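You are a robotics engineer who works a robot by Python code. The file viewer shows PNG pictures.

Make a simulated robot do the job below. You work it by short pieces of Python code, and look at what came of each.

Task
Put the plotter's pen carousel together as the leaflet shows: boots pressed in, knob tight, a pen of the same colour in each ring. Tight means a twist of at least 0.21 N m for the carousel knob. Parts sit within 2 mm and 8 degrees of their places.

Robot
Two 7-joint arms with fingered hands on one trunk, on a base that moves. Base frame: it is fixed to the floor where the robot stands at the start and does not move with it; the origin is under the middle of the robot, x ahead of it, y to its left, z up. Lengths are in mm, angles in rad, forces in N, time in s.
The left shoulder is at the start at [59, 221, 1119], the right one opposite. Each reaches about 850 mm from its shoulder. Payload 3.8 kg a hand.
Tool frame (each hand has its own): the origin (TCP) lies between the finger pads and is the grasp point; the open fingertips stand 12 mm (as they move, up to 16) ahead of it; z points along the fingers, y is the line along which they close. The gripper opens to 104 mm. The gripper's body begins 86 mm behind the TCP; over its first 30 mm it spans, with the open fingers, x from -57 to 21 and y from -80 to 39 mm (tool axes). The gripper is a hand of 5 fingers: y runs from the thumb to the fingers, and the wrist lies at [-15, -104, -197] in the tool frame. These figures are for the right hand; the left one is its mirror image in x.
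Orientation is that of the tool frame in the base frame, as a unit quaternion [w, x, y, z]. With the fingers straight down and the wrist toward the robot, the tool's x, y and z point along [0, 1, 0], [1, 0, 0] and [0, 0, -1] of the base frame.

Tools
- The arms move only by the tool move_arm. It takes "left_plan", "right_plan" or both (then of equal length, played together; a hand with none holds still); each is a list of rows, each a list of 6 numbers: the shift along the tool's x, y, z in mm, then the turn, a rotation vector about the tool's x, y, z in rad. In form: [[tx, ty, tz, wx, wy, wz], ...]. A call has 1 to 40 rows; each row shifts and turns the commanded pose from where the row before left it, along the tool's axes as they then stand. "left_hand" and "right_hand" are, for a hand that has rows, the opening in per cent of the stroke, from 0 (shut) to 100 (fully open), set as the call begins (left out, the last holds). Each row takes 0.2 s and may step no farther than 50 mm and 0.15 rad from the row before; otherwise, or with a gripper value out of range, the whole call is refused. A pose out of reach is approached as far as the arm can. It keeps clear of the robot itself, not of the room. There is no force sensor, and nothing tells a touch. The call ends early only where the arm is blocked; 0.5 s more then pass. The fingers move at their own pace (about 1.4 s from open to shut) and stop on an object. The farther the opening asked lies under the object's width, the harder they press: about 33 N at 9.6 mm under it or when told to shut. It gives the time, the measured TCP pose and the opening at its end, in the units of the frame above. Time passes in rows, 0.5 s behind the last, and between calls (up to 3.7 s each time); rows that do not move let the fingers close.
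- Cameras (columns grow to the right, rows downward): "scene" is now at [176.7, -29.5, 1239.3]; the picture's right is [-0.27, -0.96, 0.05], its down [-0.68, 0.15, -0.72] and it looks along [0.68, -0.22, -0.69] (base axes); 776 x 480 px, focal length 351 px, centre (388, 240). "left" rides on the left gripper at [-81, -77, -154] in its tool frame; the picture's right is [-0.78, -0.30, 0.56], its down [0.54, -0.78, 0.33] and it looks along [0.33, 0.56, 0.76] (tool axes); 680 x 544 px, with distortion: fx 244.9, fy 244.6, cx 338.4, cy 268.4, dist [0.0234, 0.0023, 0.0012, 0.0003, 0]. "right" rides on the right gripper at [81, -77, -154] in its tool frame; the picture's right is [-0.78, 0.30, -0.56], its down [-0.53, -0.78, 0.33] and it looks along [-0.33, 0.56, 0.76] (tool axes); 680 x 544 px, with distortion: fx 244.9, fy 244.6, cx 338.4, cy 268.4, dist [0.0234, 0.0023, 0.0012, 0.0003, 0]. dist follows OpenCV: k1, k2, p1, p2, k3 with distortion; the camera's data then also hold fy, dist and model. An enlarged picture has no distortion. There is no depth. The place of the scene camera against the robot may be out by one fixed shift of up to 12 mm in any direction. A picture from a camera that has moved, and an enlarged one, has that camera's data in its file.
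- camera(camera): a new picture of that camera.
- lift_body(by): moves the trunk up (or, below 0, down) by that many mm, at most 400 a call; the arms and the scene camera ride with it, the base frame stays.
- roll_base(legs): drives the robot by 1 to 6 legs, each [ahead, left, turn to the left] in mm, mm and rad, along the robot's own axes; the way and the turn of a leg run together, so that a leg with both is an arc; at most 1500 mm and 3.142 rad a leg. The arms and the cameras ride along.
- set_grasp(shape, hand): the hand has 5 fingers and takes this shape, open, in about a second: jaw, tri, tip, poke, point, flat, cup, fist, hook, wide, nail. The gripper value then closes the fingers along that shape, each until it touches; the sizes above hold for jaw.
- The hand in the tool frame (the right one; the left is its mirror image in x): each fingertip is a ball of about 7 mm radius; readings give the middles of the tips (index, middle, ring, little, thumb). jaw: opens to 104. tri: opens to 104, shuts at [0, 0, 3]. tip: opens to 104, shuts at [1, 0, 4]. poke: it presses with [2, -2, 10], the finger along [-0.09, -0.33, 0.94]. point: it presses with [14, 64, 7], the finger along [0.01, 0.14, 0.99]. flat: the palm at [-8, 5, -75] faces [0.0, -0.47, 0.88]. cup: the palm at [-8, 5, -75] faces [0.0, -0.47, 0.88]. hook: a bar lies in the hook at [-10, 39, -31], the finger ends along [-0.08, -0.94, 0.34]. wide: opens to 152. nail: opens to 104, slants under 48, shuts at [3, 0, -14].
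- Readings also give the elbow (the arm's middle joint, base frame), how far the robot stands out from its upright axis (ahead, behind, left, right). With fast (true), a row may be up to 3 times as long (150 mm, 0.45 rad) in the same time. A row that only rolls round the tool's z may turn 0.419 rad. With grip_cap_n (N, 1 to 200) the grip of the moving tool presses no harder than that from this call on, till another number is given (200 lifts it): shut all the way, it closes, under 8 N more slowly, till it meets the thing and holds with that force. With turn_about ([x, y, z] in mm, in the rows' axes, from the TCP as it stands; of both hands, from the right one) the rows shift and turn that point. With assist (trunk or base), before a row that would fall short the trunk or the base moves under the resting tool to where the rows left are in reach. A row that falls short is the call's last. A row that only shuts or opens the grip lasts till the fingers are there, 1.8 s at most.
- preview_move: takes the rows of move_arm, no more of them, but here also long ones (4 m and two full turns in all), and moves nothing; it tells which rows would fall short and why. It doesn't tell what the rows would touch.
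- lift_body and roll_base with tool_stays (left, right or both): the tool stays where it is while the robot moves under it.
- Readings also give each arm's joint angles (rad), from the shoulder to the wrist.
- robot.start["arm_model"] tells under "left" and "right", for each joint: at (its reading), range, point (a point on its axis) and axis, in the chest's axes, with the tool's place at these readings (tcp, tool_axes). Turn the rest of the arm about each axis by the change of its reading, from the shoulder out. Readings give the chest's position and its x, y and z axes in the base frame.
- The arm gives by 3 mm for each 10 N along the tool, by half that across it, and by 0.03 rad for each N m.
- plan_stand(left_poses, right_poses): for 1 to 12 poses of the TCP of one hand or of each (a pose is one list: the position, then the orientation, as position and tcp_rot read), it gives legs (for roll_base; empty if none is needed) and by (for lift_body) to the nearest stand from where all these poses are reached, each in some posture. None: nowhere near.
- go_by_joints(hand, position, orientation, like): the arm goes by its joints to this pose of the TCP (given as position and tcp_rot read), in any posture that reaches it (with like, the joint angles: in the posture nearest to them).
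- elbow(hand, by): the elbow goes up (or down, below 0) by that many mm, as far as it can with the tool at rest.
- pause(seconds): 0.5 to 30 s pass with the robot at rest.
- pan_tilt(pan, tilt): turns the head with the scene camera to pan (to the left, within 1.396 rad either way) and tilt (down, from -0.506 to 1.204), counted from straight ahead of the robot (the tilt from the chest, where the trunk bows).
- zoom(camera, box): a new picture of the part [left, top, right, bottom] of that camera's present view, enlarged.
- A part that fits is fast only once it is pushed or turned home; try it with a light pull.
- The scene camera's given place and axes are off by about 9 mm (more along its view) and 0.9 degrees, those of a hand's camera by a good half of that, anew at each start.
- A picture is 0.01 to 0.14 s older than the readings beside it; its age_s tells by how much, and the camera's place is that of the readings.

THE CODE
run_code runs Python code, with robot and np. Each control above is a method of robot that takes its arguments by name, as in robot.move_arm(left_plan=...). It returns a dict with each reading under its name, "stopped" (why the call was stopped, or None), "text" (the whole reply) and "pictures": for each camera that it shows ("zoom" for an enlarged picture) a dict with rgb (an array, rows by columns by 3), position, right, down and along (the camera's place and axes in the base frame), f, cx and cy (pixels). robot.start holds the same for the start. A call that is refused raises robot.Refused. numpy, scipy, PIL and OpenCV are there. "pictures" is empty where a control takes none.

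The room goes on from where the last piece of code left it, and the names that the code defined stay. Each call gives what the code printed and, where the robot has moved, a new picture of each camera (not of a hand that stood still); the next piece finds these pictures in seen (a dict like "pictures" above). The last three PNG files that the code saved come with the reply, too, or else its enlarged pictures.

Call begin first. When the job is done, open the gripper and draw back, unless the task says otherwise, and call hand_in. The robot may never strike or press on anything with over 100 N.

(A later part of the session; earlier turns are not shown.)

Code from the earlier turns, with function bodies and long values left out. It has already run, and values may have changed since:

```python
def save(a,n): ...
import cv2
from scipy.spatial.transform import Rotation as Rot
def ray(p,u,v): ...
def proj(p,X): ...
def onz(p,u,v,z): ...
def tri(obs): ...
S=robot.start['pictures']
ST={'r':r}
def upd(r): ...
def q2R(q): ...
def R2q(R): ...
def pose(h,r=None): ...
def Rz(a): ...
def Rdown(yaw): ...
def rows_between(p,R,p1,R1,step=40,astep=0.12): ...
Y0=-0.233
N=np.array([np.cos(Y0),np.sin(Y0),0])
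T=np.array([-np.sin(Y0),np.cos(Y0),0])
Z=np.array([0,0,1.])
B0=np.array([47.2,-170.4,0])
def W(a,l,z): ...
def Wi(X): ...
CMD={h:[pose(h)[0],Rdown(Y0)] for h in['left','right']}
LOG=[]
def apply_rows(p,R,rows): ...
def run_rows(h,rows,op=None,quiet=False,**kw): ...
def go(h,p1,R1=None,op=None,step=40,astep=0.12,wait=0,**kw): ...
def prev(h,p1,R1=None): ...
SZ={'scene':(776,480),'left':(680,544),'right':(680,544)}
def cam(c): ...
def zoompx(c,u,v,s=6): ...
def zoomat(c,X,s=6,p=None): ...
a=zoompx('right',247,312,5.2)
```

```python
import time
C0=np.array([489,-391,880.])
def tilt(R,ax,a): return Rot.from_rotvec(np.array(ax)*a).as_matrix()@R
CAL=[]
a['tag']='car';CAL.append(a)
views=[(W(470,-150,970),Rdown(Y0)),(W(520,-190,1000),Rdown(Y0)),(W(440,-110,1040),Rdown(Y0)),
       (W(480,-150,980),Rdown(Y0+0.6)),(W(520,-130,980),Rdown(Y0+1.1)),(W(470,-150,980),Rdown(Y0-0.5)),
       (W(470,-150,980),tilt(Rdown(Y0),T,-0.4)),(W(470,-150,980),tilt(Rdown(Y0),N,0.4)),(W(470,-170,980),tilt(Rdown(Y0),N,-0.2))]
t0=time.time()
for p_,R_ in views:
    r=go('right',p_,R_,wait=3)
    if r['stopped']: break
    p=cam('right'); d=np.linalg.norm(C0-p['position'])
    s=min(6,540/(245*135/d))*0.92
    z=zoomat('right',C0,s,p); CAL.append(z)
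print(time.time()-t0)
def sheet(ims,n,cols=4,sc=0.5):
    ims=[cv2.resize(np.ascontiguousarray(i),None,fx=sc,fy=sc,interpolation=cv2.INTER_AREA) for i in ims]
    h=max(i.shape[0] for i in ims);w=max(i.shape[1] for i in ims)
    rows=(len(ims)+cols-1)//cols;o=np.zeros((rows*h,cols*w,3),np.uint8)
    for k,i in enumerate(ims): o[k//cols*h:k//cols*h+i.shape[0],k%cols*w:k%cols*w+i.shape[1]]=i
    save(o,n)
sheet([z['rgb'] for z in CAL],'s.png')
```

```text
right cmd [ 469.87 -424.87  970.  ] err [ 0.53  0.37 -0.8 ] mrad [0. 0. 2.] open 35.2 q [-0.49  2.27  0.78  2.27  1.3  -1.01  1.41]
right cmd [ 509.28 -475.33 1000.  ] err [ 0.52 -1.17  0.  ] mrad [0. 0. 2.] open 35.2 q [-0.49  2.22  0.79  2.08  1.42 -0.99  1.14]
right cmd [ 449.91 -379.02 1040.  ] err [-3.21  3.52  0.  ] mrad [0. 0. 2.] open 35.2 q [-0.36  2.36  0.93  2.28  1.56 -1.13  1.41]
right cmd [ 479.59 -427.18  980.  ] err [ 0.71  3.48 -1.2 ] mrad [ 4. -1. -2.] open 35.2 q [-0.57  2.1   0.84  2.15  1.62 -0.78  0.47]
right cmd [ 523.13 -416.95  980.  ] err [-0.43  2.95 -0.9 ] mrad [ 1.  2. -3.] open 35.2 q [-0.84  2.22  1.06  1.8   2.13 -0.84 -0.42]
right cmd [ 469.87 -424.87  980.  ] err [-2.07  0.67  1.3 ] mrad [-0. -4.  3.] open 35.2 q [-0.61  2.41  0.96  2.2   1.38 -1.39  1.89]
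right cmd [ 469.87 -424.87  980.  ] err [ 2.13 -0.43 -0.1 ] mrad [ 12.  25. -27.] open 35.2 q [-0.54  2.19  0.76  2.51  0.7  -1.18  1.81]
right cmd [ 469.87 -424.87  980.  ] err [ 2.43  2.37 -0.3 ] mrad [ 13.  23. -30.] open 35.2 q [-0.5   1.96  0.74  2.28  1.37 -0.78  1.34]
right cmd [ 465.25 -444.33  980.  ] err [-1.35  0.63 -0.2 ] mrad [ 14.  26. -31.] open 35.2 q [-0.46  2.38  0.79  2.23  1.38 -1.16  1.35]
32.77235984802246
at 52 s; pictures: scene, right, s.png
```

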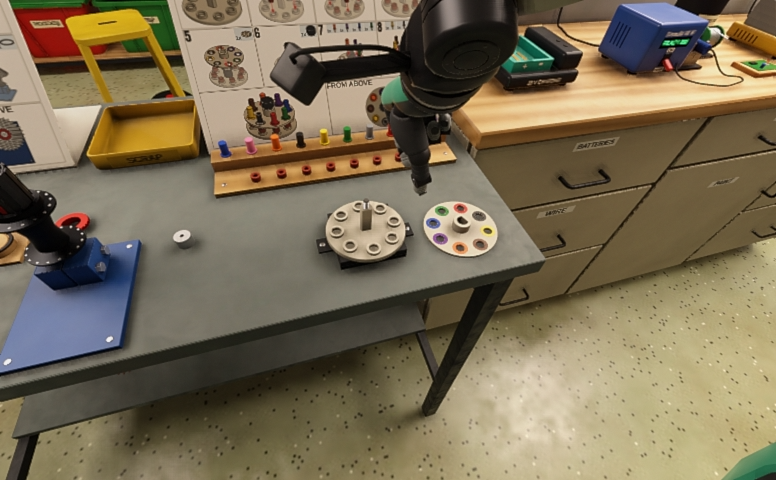

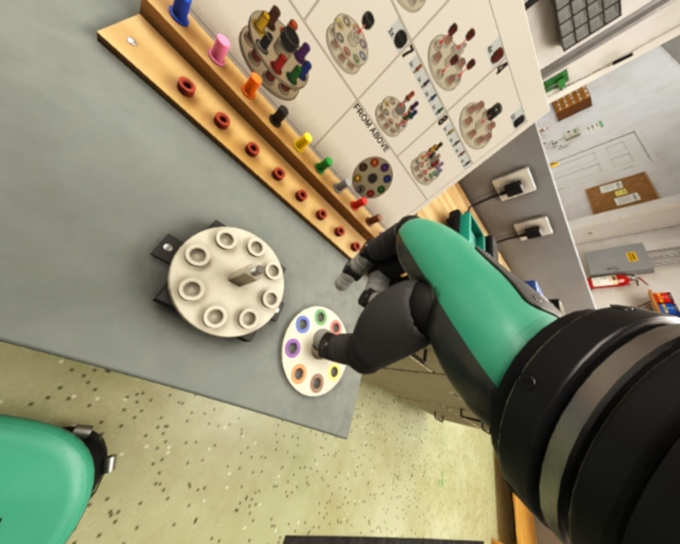

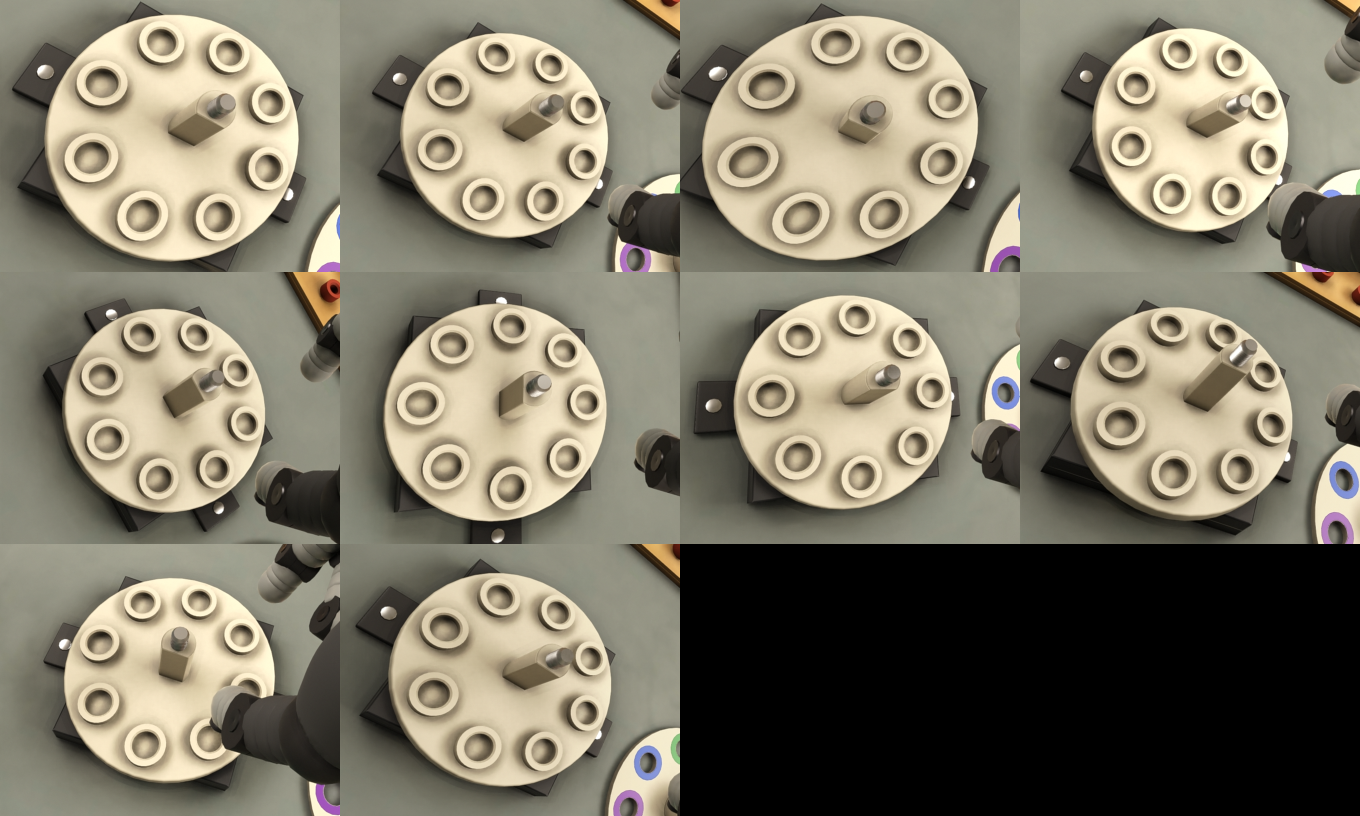

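```python
print(ST['r']['text'])
from scipy.optimize import least_squares
from scipy.ndimage import map_coordinates,gaussian_filter
def camR(p): return np.stack([p['right'],p['down'],p['along']],1).astype(float)
def orth(R):
    u,s,vt=np.linalg.svd(R);return u@vt
def withpose(p,pos,R):
    q=dict(p);q['position']=np.array(pos);q['right']=R[:,0];q['down']=R[:,1];q['along']=R[:,2];return q
def circ(c,r,n=48,a0=0,a1=2*np.pi):
    t=a0+(np.arange(n)+.5)/n*(a1-a0); e=np.stack([np.cos(t),np.sin(t),0*t],1)
    return np.array(c)+r*e,e
def gray(p):
    if '_g' not in p: p['_g']=gaussian_filter(p['rgb'].astype(float).mean(2),0.8)
    return p['_g']
def edges(p,g,X,E,pol,rng,thr=3):
    # X points, E outward 3D dirs; pol +1: brighter outward. returns found px, normals, ok
    u=proj(p,X); tn=np.cross(Z,E)
    ut=proj(p,X+0.05*tn)-u; n=np.stack([ut[:,1],-ut[:,0]],1); n/=np.linalg.norm(n,axis=1)[:,None]
    ue=proj(p,X+0.05*E)-u; n*=np.sign((n*ue).sum(1))[:,None]
    s=np.arange(-rng-1,rng+1.01,0.25)
    P=u[:,None,:]+s[None,:,None]*n[:,None,:]
    I=map_coordinates(g,[P[...,1]-0.5,P[...,0]-0.5],order=1,mode='nearest')
    G=(I[:,8:]-I[:,:-8])/2; ss=s[4:-4]
    G=np.abs(G) if pol==0 else G*pol
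    k=G.argmax(1); m=G.max(1)
    off=np.zeros(len(u))
    for i in range(len(u)):
        lo,hi=max(0,k[i]-4),min(len(ss),k[i]+5); w=np.clip(G[i,lo:hi]-0.6*m[i],0,None)
        off[i]=(w*ss[lo:hi]).sum()/w.sum() if w.sum()>0 else 0
    f=u+off[:,None]*n
    ok=(m>thr)&(k>0)&(k<len(ss)-1)&(f[:,0]>3)&(f[:,1]>3)&(f[:,0]<g.shape[1]-3)&(f[:,1]<g.shape[0]-3)
    return f,n,ok
def draw(p,sets,n=None,pts=None):
    im=np.ascontiguousarray(p['rgb']).copy()
    for X in sets:
        for u in np.atleast_2d(proj(p,X)):
            if np.all(np.abs(u)<5000): cv2.circle(im,(int(round((u[0]-.5)*8)),int(round((u[1]-.5)*8))),6,(0,255,255),-1,cv2.LINE_AA,3)
    if pts is not None:
        for u in pts: cv2.circle(im,(int(round((u[0]-.5)*8)),int(round((u[1]-.5)*8))),6,(255,0,255),-1,cv2.LINE_AA,3)
    if n: save(im,n)
    return im
pts=[(323,83),(456,103),(539,205),(533,335),(434,432),(283,429),(181,314),(203,165)]
X=np.array([onz(a,u,v,878) for u,v in pts]);c=X.mean(0);print(c,np.linalg.norm(X-c,axis=1),np.degrees(np.arctan2((X-c)[:,1],(X-c)[:,0])))
print(np.linalg.norm(onz(a,149,314,878)-onz(a,217,314,878)),np.linalg.norm(onz(a,129,314,878)-onz(a,236,314,878)))
```

```text
time_s: 51.7
left_position: [493.4, -21.0, 1128.1]
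left_tcp_rot: [-0.001, 0.784, 0.621, 0.0]
left_opening: 103.8
left_shape: jaw
left_fingertips: [[-5.7, 58.0, 3.3], [10.7, 59.0, 3.8], [28.0, 60.7, -0.1], [43.0, 56.5, -19.5], [0.3, -58.8, 2.1]]
left_joint angles: [1.974, 1.342, -1.056, 2.267, 1.569, -1.712, 0.901]
left_elbow: [299.9, 280.4, 1153.7]
right_position: [463.9, -443.7, 979.8]
right_tcp_rot: [0.047, 0.789, 0.606, -0.085]
right_opening: 35.2
right_shape: tip
right_fingertips: [[-0.6, 26.1, 4.0], [-9.1, -4.7, -47.0], [-24.7, -7.4, -55.0], [-36.7, -7.7, -61.9], [-0.6, -26.5, 3.0]]
right_joint angles: [-0.456, 2.381, 0.787, 2.227, 1.382, -1.162, 1.346]
right_elbow: [156.5, -613.1, 1288.5]
right joints allow a turn about the tool's z of: [0.873, -2.618]
trunk travel left (down, up): [-200.0, 256.0]
robot x, y, heading: [47.2, -170.4, -0.233]
stands out: [521.0, 375.0, 571.0, 480.0]
chest position: [66.1, -175.0, 1124.9]
chest axes: [[0.9587, -0.2255, -0.1736], [0.229, 0.9734, 0.0002], [0.1689, -0.0399, 0.9848]]
head pan, tilt: [-0.298, 0.7]
[ 496.6  -395.21  878.  ] [40.79 41.08 40.61 40.53 40.85 40.82 40.83 40.64] [  32.32  -11.88  -57.26 -102.35 -147.14  167.82  123.06   77.88]
12.520362011792676 19.698590705617633
at 52 s; pictures: none, as the robot has not moved
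```

```python
M=dict(c=np.array([496.6,-395.2,878.]),Rs=40.8,ph=np.radians(32.7),ri=6.2,ro=9.8)
def sock(k,M=None):
    M=M or globals()['M']; t=M['ph']+k*np.pi/4; return M['c']+M['Rs']*np.array([np.cos(t),np.sin(t),0])
def build(cs):
    Xs=[];Es=[];Ps=[]
    for c,r,pol,n,*arc in cs:
        X,E=circ(c,r,n,*arc);Xs.append(X);Es.append(E);Ps.append(np.full(n,pol))
    return np.vstack(Xs),np.vstack(Es),np.concatenate(Ps)
def carmodel(M,ks=range(8)):
    return build([(sock(k,M),M['ri'],1,40) for k in ks]+[(sock(k,M),M['ro'],-1,40) for k in ks])
def findedges(p,g,X,E,P,rng,thr=3):
    f=np.zeros((len(X),2));n=f.copy();ok=np.zeros(len(X),bool)
    for pol in(-1,0,1):
        m=P==pol
        if m.sum()>1: f[m],n[m],ok[m]=edges(p,g,X[m],E[m],pol,rng,thr)
    return f,n,ok
def coarse(p,g,X,E,P,rad=60,cap=12):
    u=proj(p,X);n=proj(p,X+0.05*E)-u;n/=np.linalg.norm(n,axis=1)[:,None]
    gs=gaussian_filter(g,1.5);gy,gx=np.gradient(gs)
    sh=np.arange(-rad,rad+1,2);best=(-1e9,0,0)
    ui=np.round(u-.5).astype(int);H,Wd=g.shape
    for dy in sh:
        yy=np.clip(ui[:,1]+dy,0,H-1)[None,:];xx=np.clip(ui[:,0][None,:]+sh[:,None],0,Wd-1)
        v=gx[yy,xx]*n[:,0]+gy[yy,xx]*n[:,1]
        v=np.where(P==0,np.abs(v),v*P)
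        sc=np.clip(v,-cap,cap).mean(1);k=sc.argmax()
        if sc[k]>best[0]: best=(sc[k],sh[k],dy)
    return best
def fitpose(p,model,g=None,rad=60,rngs=(8,5,3,2.5),prior=None):
    X,E,P=model; g=gray(p) if g is None else g
    pos=np.array(p['position'],float);R=orth(camR(p));q=withpose(p,pos,R)
    pos0,R0_=pos.copy(),R.copy()
    if rad:
        _,dx,dy=coarse(q,g,X,E,P,rad)
        d=(X.mean(0)-pos)@R[:,2]; pos=pos-(R[:,0]*dx+R[:,1]*dy)*d/p['f'];q=withpose(p,pos,R)
    for rng in rngs:
        f,n,ok=findedges(q,g,X,E,P,rng)
        def res(x):
            Rn=Rot.from_rotvec(x[3:]/1000).as_matrix()@R
            qq=withpose(p,pos+x[:3],Rn)
            e=((proj(qq,X[ok])-f[ok])*n[ok]).sum(1)
            if prior is not None: e=np.r_[e,Rot.from_matrix(Rn@R0_.T).as_rotvec()*1000/prior]
            return e
        s=least_squares(res,np.zeros(6),loss='soft_l1' if rng>4 else 'cauchy',f_scale=0.6)
        pos=pos+s.x[:3];R=Rot.from_rotvec(s.x[3:]/1000).as_matrix()@R;q=withpose(p,pos,R)
    q['obs']=(f,n,ok);q['med']=np.median(np.abs(s.fun));q['nok']=ok.sum()
    return q
FIT=[fitpose(z,carmodel(M)) for z in CAL]
for q in FIT: print(q['med'],q['nok'])
# joint refinement of radii
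for it in range(2):
    def res(x):
        Mm=dict(M,ri=x[0],ro=x[1]);X,E,P=carmodel(Mm)
        return np.concatenate([((proj(q,X[q['obs'][2]])-q['obs'][0][q['obs'][2]])*q['obs'][1][q['obs'][2]]).sum(1) for q in FIT])
    s=least_squares(res,[M['ri'],M['ro']],loss='cauchy',f_scale=0.6);M['ri'],M['ro']=s.x;print(s.x,np.median(abs(s.fun)))
    FIT=[fitpose(q,carmodel(M),rad=0,rngs=(3,2.5)) for q in FIT]
for q,z in zip(FIT,CAL): print(round(q['med'],2),q['nok'],q['position']-z['position'],Rot.from_matrix(camR(q)@orth(camR(z)).T).as_rotvec()*1000)
sheet([draw(q,[carmodel(M)[0]]) for q in FIT],'s.png')
```

```text
0.276735213074527 625
0.3022499512937009 611
0.18798747741419353 640
0.34411194793789823 601
0.32099013484496147 611
0.24867242557280503 621
0.2565185478368268 628
0.4716966988830737 572
0.2367480821469237 566
0.31249896989695586 611
[6.33 9.79] 0.3507722211322481
[6.35 9.79] 0.37266954080001763
0.38 627 [ 0.31  3.13 -1.54] [-8.4  -1.12 -3.23]
0.35 611 [-0.63  3.46 -1.11] [-9.38 -3.36 -3.78]
0.23 640 [ 2.43  1.05 -0.11] [-5.11  1.13 -5.  ]
0.4 601 [-2.01  5.25 -1.01] [-7.95 -0.86 -5.07]
0.39 613 [-1.44 -1.33 -1.88] [-6.2  -6.82 -4.83]
0.36 626 [ 3.08 -5.51 -0.68] [-4.15 -7.39 -4.75]
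0.37 628 [ 2.24  4.88 -0.58] [-4.93  1.71 -5.82]
0.54 589 [-2.42  3.9  -4.38] [-7.45 -7.88 -6.03]
0.31 567 [-0.14 -0.18 -1.76] [-7.28 -0.89 -4.57]
0.39 613 [ 1.15  4.07 -1.74] [-8.14 -2.82 -4.18]
at 52 s; pictures: s.png
```

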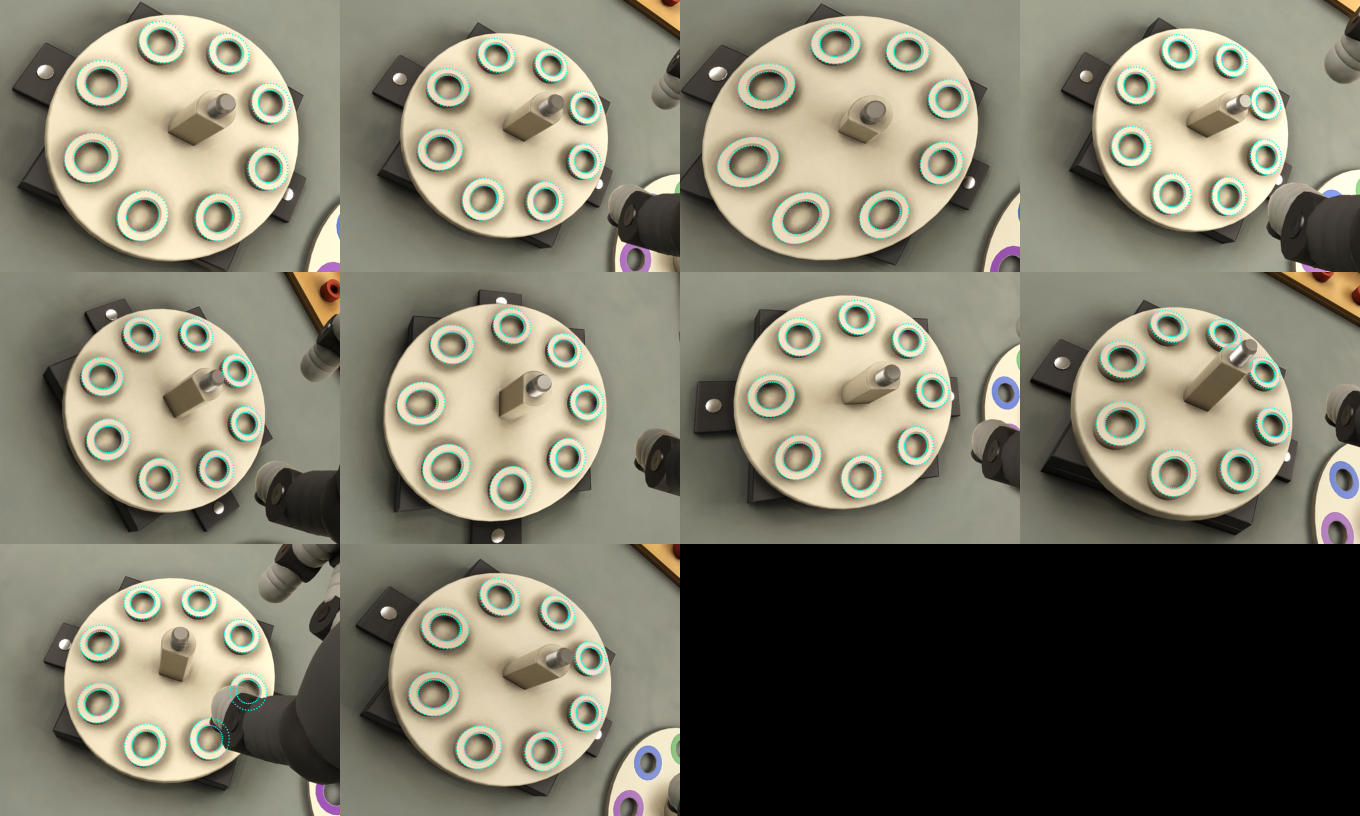

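```python
def he_res(x,show=False):
    c=M['c']+x[:3];Rw=Rot.from_rotvec([x[3]/1000,x[4]/1000,x[5]/1000]).as_matrix();sc=1+x[6]/1000
    tc=np.array([81,-77,-154.])+x[7:10];Rc=RC0@Rot.from_rotvec(x[10:13]/1000).as_matrix()
    out=[]
    for i,q in enumerate(FIT):
        P,R=q['cmd']
        if i>=7:
            P=P+x[13:16];R=Rot.from_rotvec(x[16:19]/1000).as_matrix()@R
        Rq=camR(q); cc=Rq.T@(M['c']-q['position'])*sc
        Rp=R@Rc; pp=P+R@tc
        e1=Rp@(Rp.T@(c-pp)-cc); e2=Rot.from_matrix(Rp@(Rw@Rq).T).as_rotvec()*1000
        if show: print(i,e1,e2,'meas-cmd',q['meas'][0]-P,Rot.from_matrix(q['meas'][1]@R.T).as_rotvec()*1000)
        out+= [e1/0.4,e2/3]
        if i>=7: out+=[(q['meas'][0]-P)/2,Rot.from_matrix(q['meas'][1]@R.T).as_rotvec()*1000/3]
    out+=[x[3:5]/2,x[7:10]/4,x[10:13]/8]
    return np.concatenate(out)
RC0=orth(np.mean([z['meas'][1].T@camR(z) for z in CAL],0));print(RC0, np.mean([z['meas'][1].T@(z['position']-z['meas'][0]) for z in CAL],0),np.std([z['meas'][1].T@(z['position']-z['meas'][0]) for z in CAL],0))
s=least_squares(he_res,np.zeros(19));he_res(s.x,True);print(s.x);print(np.sqrt(np.diag(np.linalg.inv(s.jac.T@s.jac))))
```

```text
[[-0.78 -0.53 -0.33]
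 [ 0.3  -0.78  0.56]
 [-0.56  0.33  0.76]] [  81.25  -76.94 -155.61] [1.13 1.   0.88]
0 [ 2.07 -2.55 -1.16] [ 1.03 -1.17 -1.38] meas-cmd [ 2.43 -2.13 -1.6 ] [0. 0. 2.]
1 [ 0.24 -1.18  0.03] [ 2.37  0.26 -1.57] meas-cmd [ 0.53  0.37 -0.8 ] [0. 0. 2.]
2 [-0.38  0.18 -0.1 ] [-1.27 -3.71 -1.54] meas-cmd [ 0.52 -1.17  0.  ] [0. 0. 2.]
3 [-2.57  0.8  -0.65] [ 3.01  0.15 -1.4 ] meas-cmd [-3.21  3.52  0.  ] [0. 0. 2.]
4 [ 0.15  1.12 -0.34] [-3.8   3.71  2.01] meas-cmd [ 0.71  3.48 -1.2 ] [ 4.43 -0.62 -1.6 ]
5 [-0.35  0.22  1.09] [-1.43 -1.75  2.95] meas-cmd [-0.43  2.95 -0.9 ] [ 0.69  1.88 -2.97]
6 [0.85 1.45 1.2 ] [-0.14  3.94 -0.69] meas-cmd [-2.07  0.67  1.3 ] [-0.2  -4.47  2.71]
7 [-0.04 -0.19 -0.47] [ 3.    3.9  -0.11] meas-cmd [ 1.28 -1.01  0.69] [0.21 1.22 2.12]
8 [ 1.15 -0.19 -0.23] [ 1.18 -0.19 -0.12] meas-cmd [1.58 1.79 0.49] [ 1.23 -1.21 -0.39]
9 [-1.14  0.35  0.63] [-0.11 -1.57  1.86] meas-cmd [-2.2   0.05  0.59] [ 2.23  2.09 -1.45]
[ -6.11  -1.8    8.54   1.71   1.59   3.87 -35.99  -2.37  -2.49   0.42  -0.19   4.05  -1.77   0.86   0.58  -0.79  12.14  24.05 -29.34]
[0.32 0.32 0.9  1.43 1.44 3.05 3.64 0.57 0.59 0.9  1.99 1.74 2.51 0.32 0.3  0.28 1.32 1.32 1.33]
at 52 s; pictures: none, as the robot has not moved
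```

```python
tc0=np.array([81,-77,-154.])
def he2(x,mode,show=False):
    c=M['c']+x[:3];Rw=Rot.from_rotvec(x[3:6]/1000).as_matrix();sc=1+x[6]/1000
    tc=tc0+x[7:10];Rc=RC0@Rot.from_rotvec(x[10:13]/1000).as_matrix()
    out=[]
    for i,(q,z) in enumerate(zip(FIT,CAL)):
        if mode=='meas': P,R=q['meas']
        else: R=orth(camR(z))@RC0.T;P=z['position']-R@tc0
        Rq=camR(q); cc=Rq.T@(M['c']-q['position'])*sc
        Rp=R@Rc; pp=P+R@tc
        e1=(c-pp)-Rp@cc; e2=Rot.from_matrix(Rp@(Rw@Rq).T).as_rotvec()*1000
        if show: print(i,e1,e2)
        out+= [e1/1,e2/3]
    out+=[x[3:5]/2,x[7:10]/4,x[10:13]/8]
    return np.concatenate(out)
for mode in['meas','cam']:
    s=least_squares(he2,np.zeros(13),args=(mode,));he2(s.x,mode,True);print(s.x);print(np.sqrt(np.diag(np.linalg.inv(s.jac.T@s.jac))))
```

```text
0 [-0.5   0.2   0.54] [-0.48 -1.14  0.02]
1 [-0.43 -1.    0.22] [ 0.87  0.29 -0.17]
2 [-0.45  1.01 -0.02] [-2.78 -3.67 -0.13]
3 [ 0.12 -1.08 -0.14] [ 1.5   0.18 -0.  ]
4 [-0.6  -0.52  0.26] [-0.01  1.88 -0.21]
5 [0.41 0.55 1.54] [-0.22 -1.63 -0.64]
6 [ 1.6   0.27 -0.56] [-1.9   0.79  1.4 ]
7 [-0.31  0.92 -0.34] [3.15 4.85 0.82]
8 [-0.31 -0.08 -1.19] [ 1.19  0.24 -1.28]
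9 [ 0.47 -0.26 -0.32] [ 0.32 -0.01  0.19]
[ -8.46   0.24  10.03   0.73   0.79   0.78 -18.44   0.27  -6.74  -5.77  -1.89   7.73   0.24]
[0.77 0.76 1.99 1.48 1.47 4.01 8.4  0.99 1.12 1.95 2.52 2.07 3.21]
0 [ 0.15  0.16 -1.05] [ 0.95 -0.84 -1.32]
1 [-0.26  0.24  0.82] [ 1.92  1.4  -0.77]
2 [0.44 0.38 0.37] [-2.35 -3.08  0.46]
3 [-1.64  0.65 -1.4 ] [ 0.5  -1.11  0.52]
4 [-0.74  0.21 -0.31] [0.05 1.25 0.25]
5 [ 0.62 -0.93  0.54] [ 0.48 -0.22  0.2 ]
6 [-0.34 -0.43  0.55] [-1.84 -0.5   1.23]
7 [0.48 0.03 1.16] [ 1.79  5.66 -0.57]
8 [ 0.54 -0.61 -0.58] [ 0.16  0.78 -0.21]
9 [ 0.74  0.32 -0.09] [0.41 0.42 0.22]
[ -7.82  -0.21  10.69   0.92   1.67   0.68 -29.57  -0.87  -4.94  -1.93  -2.64   7.13   0.04]
[0.77 0.76 1.99 1.48 1.47 4.02 8.39 0.98 1.12 1.95 2.52 2.07 3.22]
at 52 s; pictures: none, as the robot has not moved
```

```python
CMD['right']=[CMD['right'][0]+np.array([.9,.6,-.8]),Rot.from_rotvec([.0121,.024,-.0293]).as_matrix()@CMD['right'][1]]
# provisional update of model
scl=0.975
M['c']=M['c']+np.array([-8,0,10.3]);M['Rs']=40.0;M['ri']=6.2;M['ro']=9.6
HE={'right':[tc0+np.array([-.5,-5.5,-3.]),RC0@Rot.from_rotvec([-.002,.0073,0]).as_matrix()]}
NOM={'right':[tc0.copy(),RC0.copy()]}
def fixcam(z):
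    c=z['cam'];R=orth(camR(z))@NOM[c][1].T;P=z['position']-R@NOM[c][0]
    return withpose(z,P+R@HE[c][0],R@HE[c][1])
def tcp_of(q):
    c=q['cam'];R=camR(q)@HE[c][1].T;return q['position']-R@HE[c][0],R
def carview(h='right',ks=range(8),prior=None):
    p=cam(h); d=np.linalg.norm(M['c']-p['position']); s=min(6,540/(245*125/d))
    z=zoomat(h,M['c'],s,p); q=fitpose(fixcam(z),carmodel(M,ks),rad=40,prior=prior); q['raw']=z; return q
go('right',W(470,-140,960),Rdown(Y0),wait=3)
TST=[]
def rep():
    q=carview();P,R=tcp_of(q);TST.append(q)
    print('   vis-cmd',P-CMD['right'][0],Rot.from_matrix(R@CMD['right'][1].T).as_rotvec()*1000,q['med'].round(2),ST['r']['chest position'],np.round(ST['r']['right_elbow']))
rep()
for d in [(0,0,0),(0,0,0),(1,0,0),(1,0,0),(-2,0,0),(0,1,0),(0,1,0),(0,-2,0),(0,0,-15),(0,0,15),(20,0,0),(-20,0,0)]:
    go('right',CMD['right'][0]+np.array(d),wait=2);rep()
```

```text
right cmd [ 472.17 -415.14  960.  ] err [-0.17  1.04 -0.3 ] mrad [-2. -1.  2.] open 35.2 q [-0.52  2.31  0.78  2.27  1.28 -1.01  1.47]
   vis-cmd [-1.23  1.75  2.26] [-5.01 -0.75  0.41] 0.45 [66.2, -174.7, 1124.9] [ 151. -628. 1268.]
right cmd [ 472.17 -415.14  960.  ] err [-0.07  0.84 -0.1 ] mrad [-2. -1.  2.] open 35.2 q [-0.52  2.31  0.78  2.27  1.28 -1.01  1.47]
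   vis-cmd [-1.14  1.5   2.39] [-5.1  -1.09  0.16] 0.43 [66.2, -174.8, 1124.9] [ 151. -628. 1268.]
right cmd [ 472.17 -415.14  960.  ] err [-0.07  0.84 -0.1 ] mrad [-2. -1.  2.] open 35.2 q [-0.52  2.31  0.78  2.27  1.28 -1.01  1.47]
   vis-cmd [-1.19  1.53  2.39] [-4.9  -1.37  0.33] 0.41 [66.2, -174.8, 1124.9] [ 151. -628. 1268.]
right cmd [ 473.17 -415.14  960.  ] err [-1.17  0.44 -1.1 ] mrad [-2. -1.  2.] open 35.2 q [-0.52  2.31  0.78  2.27  1.28 -1.01  1.46]
   vis-cmd [-1.01  0.96  1.98] [-5.07 -0.87  0.22] 0.43 [66.2, -174.8, 1124.9] [ 156. -631. 1269.]
right cmd [ 474.17 -415.14  960.  ] err [-1.27  1.24  0.6 ] mrad [-2. -1.  2.] open 35.2 q [-0.52  2.32  0.79  2.27  1.28 -1.01  1.46]
   vis-cmd [-1.35  1.87  2.65] [-5.31 -0.78  0.34] 0.42 [66.2, -174.8, 1124.9] [ 157. -630. 1269.]
right cmd [ 472.17 -415.14  960.  ] err [-0.67  1.24 -0.7 ] mrad [-2. -1.  2.] open 35.2 q [-0.51  2.31  0.78  2.27  1.28 -1.01  1.47]
   vis-cmd [-1.28  1.33  2.64] [-5.01 -1.09  0.32] 0.43 [66.1, -174.8, 1124.9] [ 152. -630. 1272.]
right cmd [ 472.17 -414.14  960.  ] err [-0.67  0.94 -0.7 ] mrad [-2. -1.  2.] open 35.2 q [-0.51  2.31  0.78  2.28  1.27 -1.01  1.47]
   vis-cmd [-1.92  0.87  2.21] [-5.23 -1.06  0.32] 0.42 [66.2, -174.8, 1124.9] [ 152. -630. 1272.]
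right cmd [ 472.17 -413.14  960.  ] err [-1.07  1.04 -0.3 ] mrad [-2. -1.  2.] open 35.2 q [-0.51  2.32  0.79  2.28  1.28 -1.01  1.47]
   vis-cmd [-1.81  1.24  2.47] [-4.96 -1.19  0.19] 0.45 [66.2, -174.8, 1124.9] [ 154. -630. 1270.]
right cmd [ 472.17 -415.14  960.  ] err [0.23 0.64 0.5 ] mrad [-2. -1.  2.] open 35.2 q [-0.52  2.31  0.78  2.27  1.28 -1.01  1.47]
   vis-cmd [-1.38  1.79  2.17] [-4.83 -1.2   0.38] 0.42 [66.1, -174.8, 1124.9] [ 155. -630. 1269.]
right cmd [ 472.17 -415.14  945.  ] err [-0.57  0.24  1.2 ] mrad [-2. -1.  2.] open 35.2 q [-0.57  2.31  0.78  2.28  1.21 -1.01  1.5 ]
   vis-cmd [-0.88  1.72  2.88] [-6.01 -0.39  0.19] 0.43 [63.7, -175.6, 1126.3] [ 160. -632. 1266.]
right cmd [ 472.17 -415.14  960.  ] err [-0.17  0.04 -0.5 ] mrad [-2. -1.  2.] open 35.2 q [-0.54  2.31  0.8   2.27  1.26 -1.02  1.47]
   vis-cmd [-0.58  1.25  2.01] [-5.01 -1.52  0.31] 0.42 [63.9, -175.5, 1126.2] [ 158. -632. 1267.]
right cmd [ 492.17 -415.14  960.  ] err [0.53 0.74 0.  ] mrad [-2. -1.  2.] open 35.2 q [-0.57  2.35  0.81  2.19  1.28 -0.99  1.44]
   vis-cmd [-0.8   0.98  2.82] [-4.9  -0.14  0.71] 0.41 [63.3, -175.6, 1126.3] [ 167. -624. 1270.]
right cmd [ 472.17 -415.14  960.  ] err [ 2.23 -0.16 -0.3 ] mrad [-2. -1.  2.] open 35.2 q [-0.53  2.31  0.8   2.26  1.27 -1.01  1.46]
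   vis-cmd [1.18 0.48 2.81] [-4.82 -0.91 -0.23] 0.43 [65.4, -175.9, 1127.1] [ 154. -631. 1266.]
at 61 s; pictures: scene, right, 104_zoom.png, 107_zoom.png, 110_zoom.png
```

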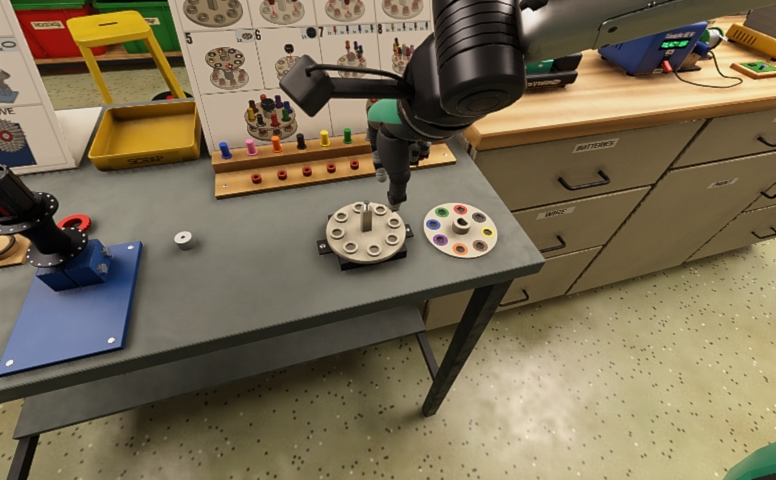

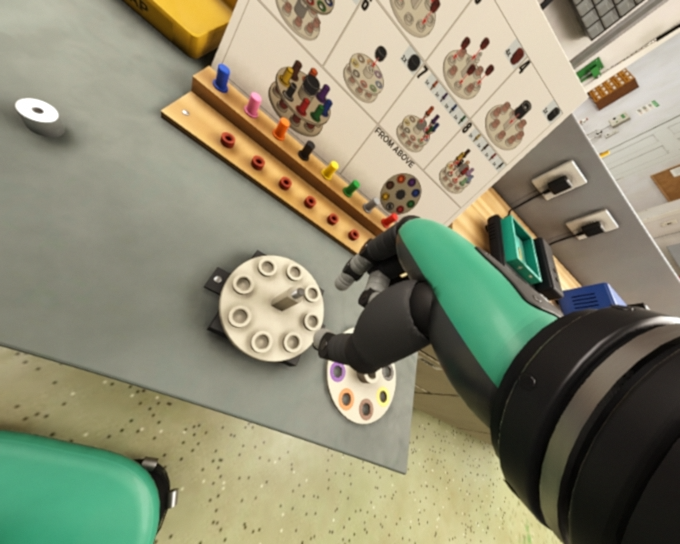

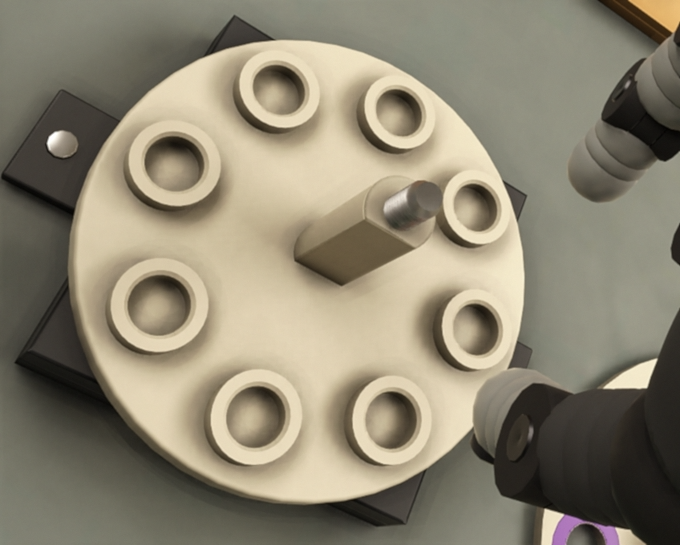

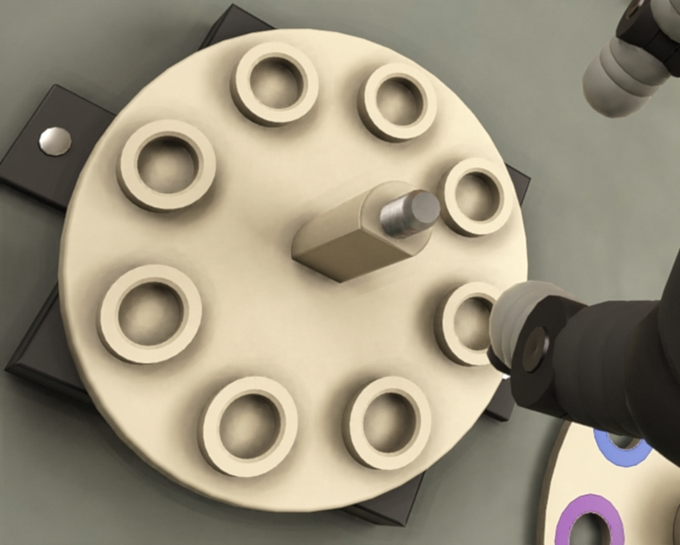

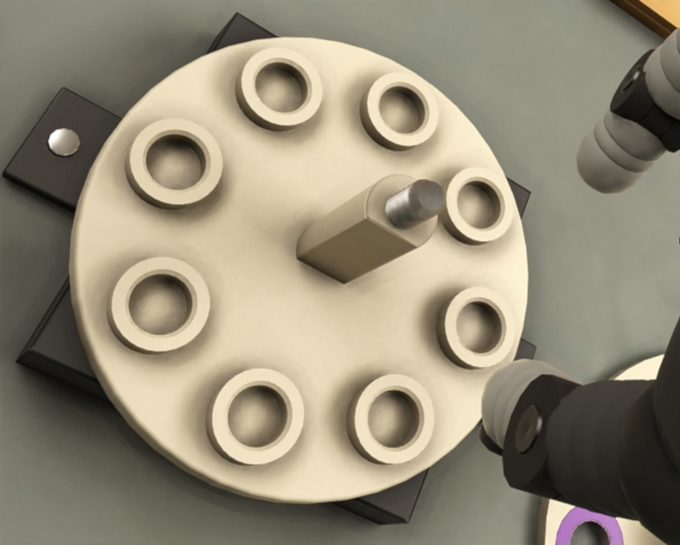

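```python
pr=dict(seen['right'],cam='right');pr=fixcam(pr);ps=seen['scene']
S0r=fixcam(dict(S['right'],cam='right'))
def T_(obs):
    X,e=tri(obs);return Wi(X),e
print('leaf TR',T_([(S0r,463,156),(pr,584,93)]))
print('above knob',T_([(S0r,345,200),(pr,400,193)]))
print('leaf BL',T_([(S0r,238,112),(pr,210,68)]))
print('blue top',T_([(S0r,242,113),(pr,222,69)]))
print('boot1',T_([(S0r,236,148),(pr,227,138)]))
print('screw',T_([(S0r,216,134),(pr,185,112)]))
print('car',Wi(M['c']))
```

```text
leaf TR (array([ 892.02, -321.11, 1123.02]), array([2.42, 2.42]))
above knob (array([ 741.88, -209.2 ,  909.34]), array([0.89, 0.89]))
leaf BL (array([706.44,  89.97, 877.92]), array([0.08, 0.08]))
blue top (array([685.32,  67.91, 903.94]), array([0.38, 0.38]))
boot1 (array([626.67,  22.67, 880.45]), array([0.4, 0.4]))
screw (array([608.93,  59.12, 888.6 ]), array([2.19, 2.19]))
car [ 481.38 -116.81  888.3 ]
at 61 s; pictures: none, as the robot has not moved
```

```python
RV=[]
rackpts=[W(627,l,882) for l in (20,-60,-140,-220)]
def rackview():
    q=carview();p=q['raw']
    base=cam('right');zs=[]
    for l in (25,-55,-135,-215):
        X=W(650,l,890);d=np.linalg.norm(X-q['position'])
        u,v=proj(base,X)
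        if not(20<u<660 and 20<v<520): continue
        z=zoompx('right',u,v,min(6,680/(245*135/d)))
        zs.append(withpose(z,q['position'],camR(q)))
    P,R=tcp_of(q);print('   vis-meas',P-pose('right')[0],Rot.from_matrix(R@pose('right')[1].T).as_rotvec()*1000,q['med'].round(2),q['nok'])
    RV.append((q,zs))
for p_,R_ in [(W(560,-260,975),Rdown(Y0)),(W(610,-170,975),Rdown(Y0)),(W(570,-60,975),Rdown(Y0-0.5)),(W(620,-200,975),Rdown(Y0+0.7))]:
    r=go('right',p_,R_,wait=3);rackview()
sheet([z['rgb'] for q,zs in RV for z in zs],'s.png');sheet([draw(q,[carmodel(M)[0]]) for q,zs in RV],'t.png')
```

```text
right cmd [ 532.03 -552.68  975.  ] err [-0.33  1.08 -0.4 ] mrad [-2. -1.  2.] open 35.2 q [-0.54  2.13  0.71  1.93  1.42 -0.9   0.92]
   vis-meas [-1.07  1.51  4.07] [-10.28  -0.51  -1.8 ] 0.29 340
right cmd [ 601.46 -476.65  975.  ] err [ 0.54  1.95 -3.1 ] mrad [-2. -1.  2.] open 35.2 q [-0.75  2.45  0.88  1.71  1.46 -0.89  1.06]
   vis-meas [ 0.01 -1.58  1.76] [ 9.02 10.92 -3.39] 0.47 320
right cmd [ 587.94 -360.39  975.  ] err [  1.46 -35.71   0.2 ] mrad [  1.  -6. 149.] open 35.2 q [-1.17  2.56  1.45  1.73  1.11 -1.5   1.52]
   vis-meas [0.45 1.11 1.59] [-2.25  7.53 -0.81] 0.66 571
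right cmd [ 604.27 -508.15  975.  ] err [ 25.53 -31.05  -0.9 ] mrad [ -2.   1. 148.] open 35.2 q [-1.11  2.37  1.21  1.19  2.17 -0.95 -0.6 ]
   vis-meas [-1.55 -0.1   2.86] [-3.16 -2.25  0.75] 0.39 317
at 69 s; pictures: scene, right, s.png, t.png
```

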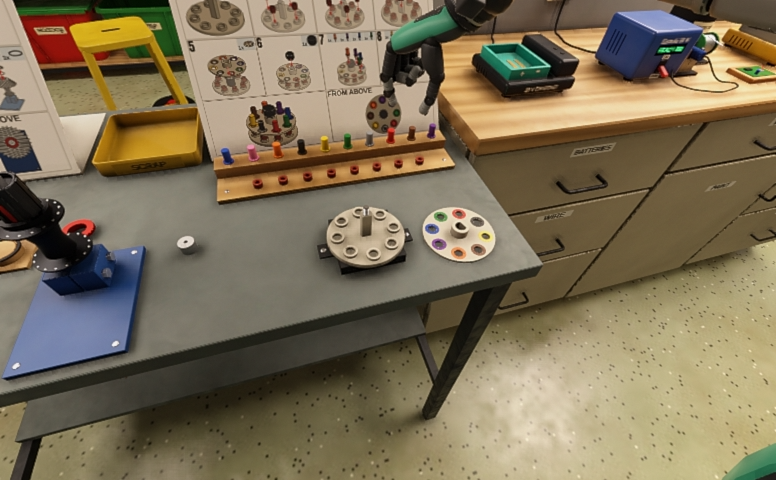

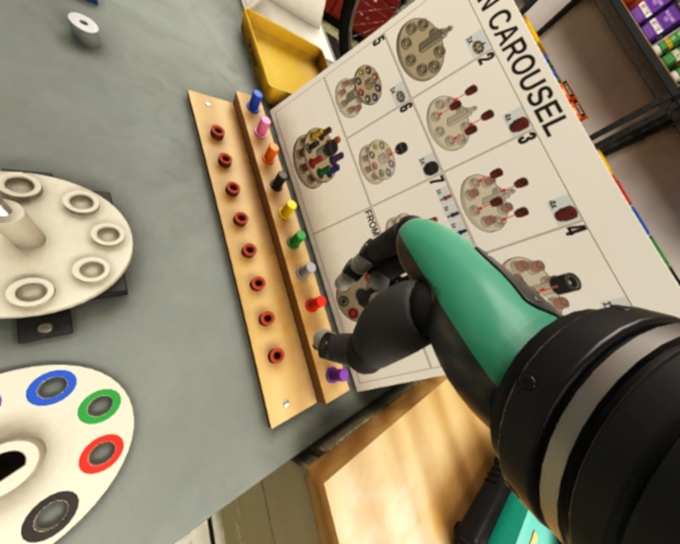

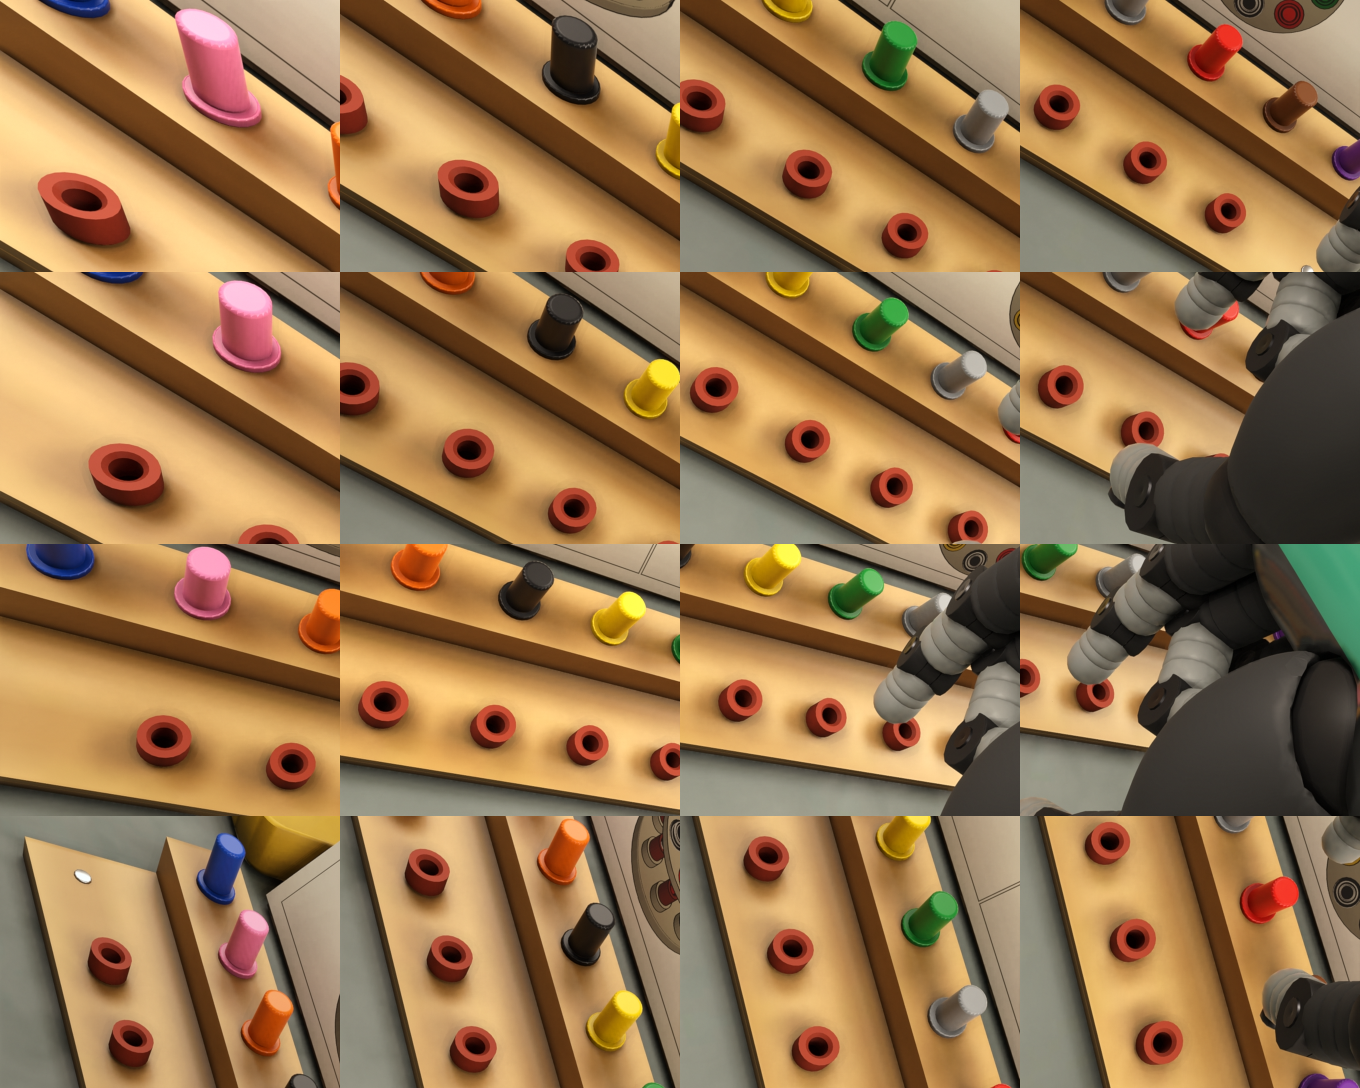

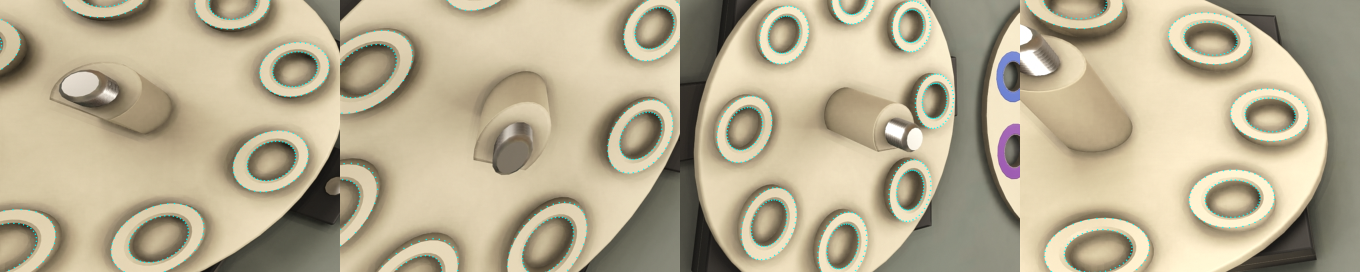

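```python
class Short(Exception): pass
def run_rows(h,rows,op=None,quiet=False,tol=7,atol=0.02,**kw):
    a={h+'_plan':rows}
    if op is not None: a[h+'_hand']=float(op)
    r=upd(robot.move_arm(**a,**kw))
    p1,R1=apply_rows(*CMD[h],rows)
    P,R=pose(h); e=P-p1; ea=Rot.from_matrix(R@R1.T).as_rotvec()
    CMD[h]=[p1,R1]
    LOG.append((h,p1,R1,P,R,r['text']))
    extra=[l for l in r['text'].split('\n') if not l.startswith(KNOWN)]
    if not quiet: print(h,'cmd',Wi(p1),'err',e,'mrad',np.round(ea*1000),'open',r[h+'_opening'],'q',np.round(r[h+'_joint angles'],2))
    if extra: print('EXTRA:',extra)
    if r['stopped'] or np.linalg.norm(e)>tol or np.linalg.norm(ea)>atol or any('short' in l for l in extra):
        if r['stopped'] or any('short' in l for l in extra): CMD[h]=[P,R]
        raise Short(str((Wi(p1),e,ea,r['stopped'])))
    return r
KNOWN=('time_s','left_','right_','left joints allow','right joints allow','trunk travel','robot x','stands out','chest ','head pan')
P,R=pose('right');CMD['right']=[P,R]
print(Wi(P))
go('right',W(540,-160,990),Rdown(Y0),wait=2)
r=upd(robot.elbow(hand='right',by=-150));print(r['text'])
```

```text
[ 652.01 -224.31  974.1 ]
right cmd [ 540. -160.  990.] err [-0.66 -1.44  0.7 ] mrad [ 5. -3.  3.] open 35.2 q [-0.54  2.37  0.78  2.    1.44 -0.93  1.21]
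time_s: 72.6
left_position: [491.8, -20.6, 1128.5]
left_tcp_rot: [-0.001, 0.784, 0.621, 0.0]
left_opening: 103.8
left_shape: jaw
left_fingertips: [[-5.7, 58.0, 3.3], [10.7, 59.0, 3.8], [28.0, 60.7, -0.1], [43.0, 56.5, -19.5], [0.3, -58.8, 2.1]]
left_joint angles: [1.99, 1.339, -1.059, 2.262, 1.574, -1.721, 0.901]
left_elbow: [304.1, 282.9, 1152.0]
right_position: [535.0, -451.1, 990.1]
right_tcp_rot: [0.0, 0.783, 0.621, 0.002]
right_opening: 35.2
right_shape: tip
right_fingertips: [[-0.6, 26.1, 4.0], [-9.1, -4.7, -47.0], [-24.7, -7.4, -55.0], [-36.7, -7.7, -61.9], [-0.6, -26.5, 3.0]]
right_joint angles: [-1.108, 2.182, 1.463, 2.0, 1.204, -1.297, 1.103]
right_elbow: [182.9, -660.5, 1166.6]
right hand out of reach, approached as far as the arm can: row 1
trunk travel left (down, up): [-200.0, 256.0]
robot x, y, heading: [47.1, -170.4, -0.233]
stands out: [590.0, 375.0, 571.0, 511.0]
chest position: [65.0, -176.0, 1121.1]
chest axes: [[0.9582, -0.2255, -0.1761], [0.229, 0.9734, -0.0001], [0.1714, -0.0402, 0.9844]]
head pan, tilt: [-0.298, 0.7]
at 73 s; pictures: scene, right
```

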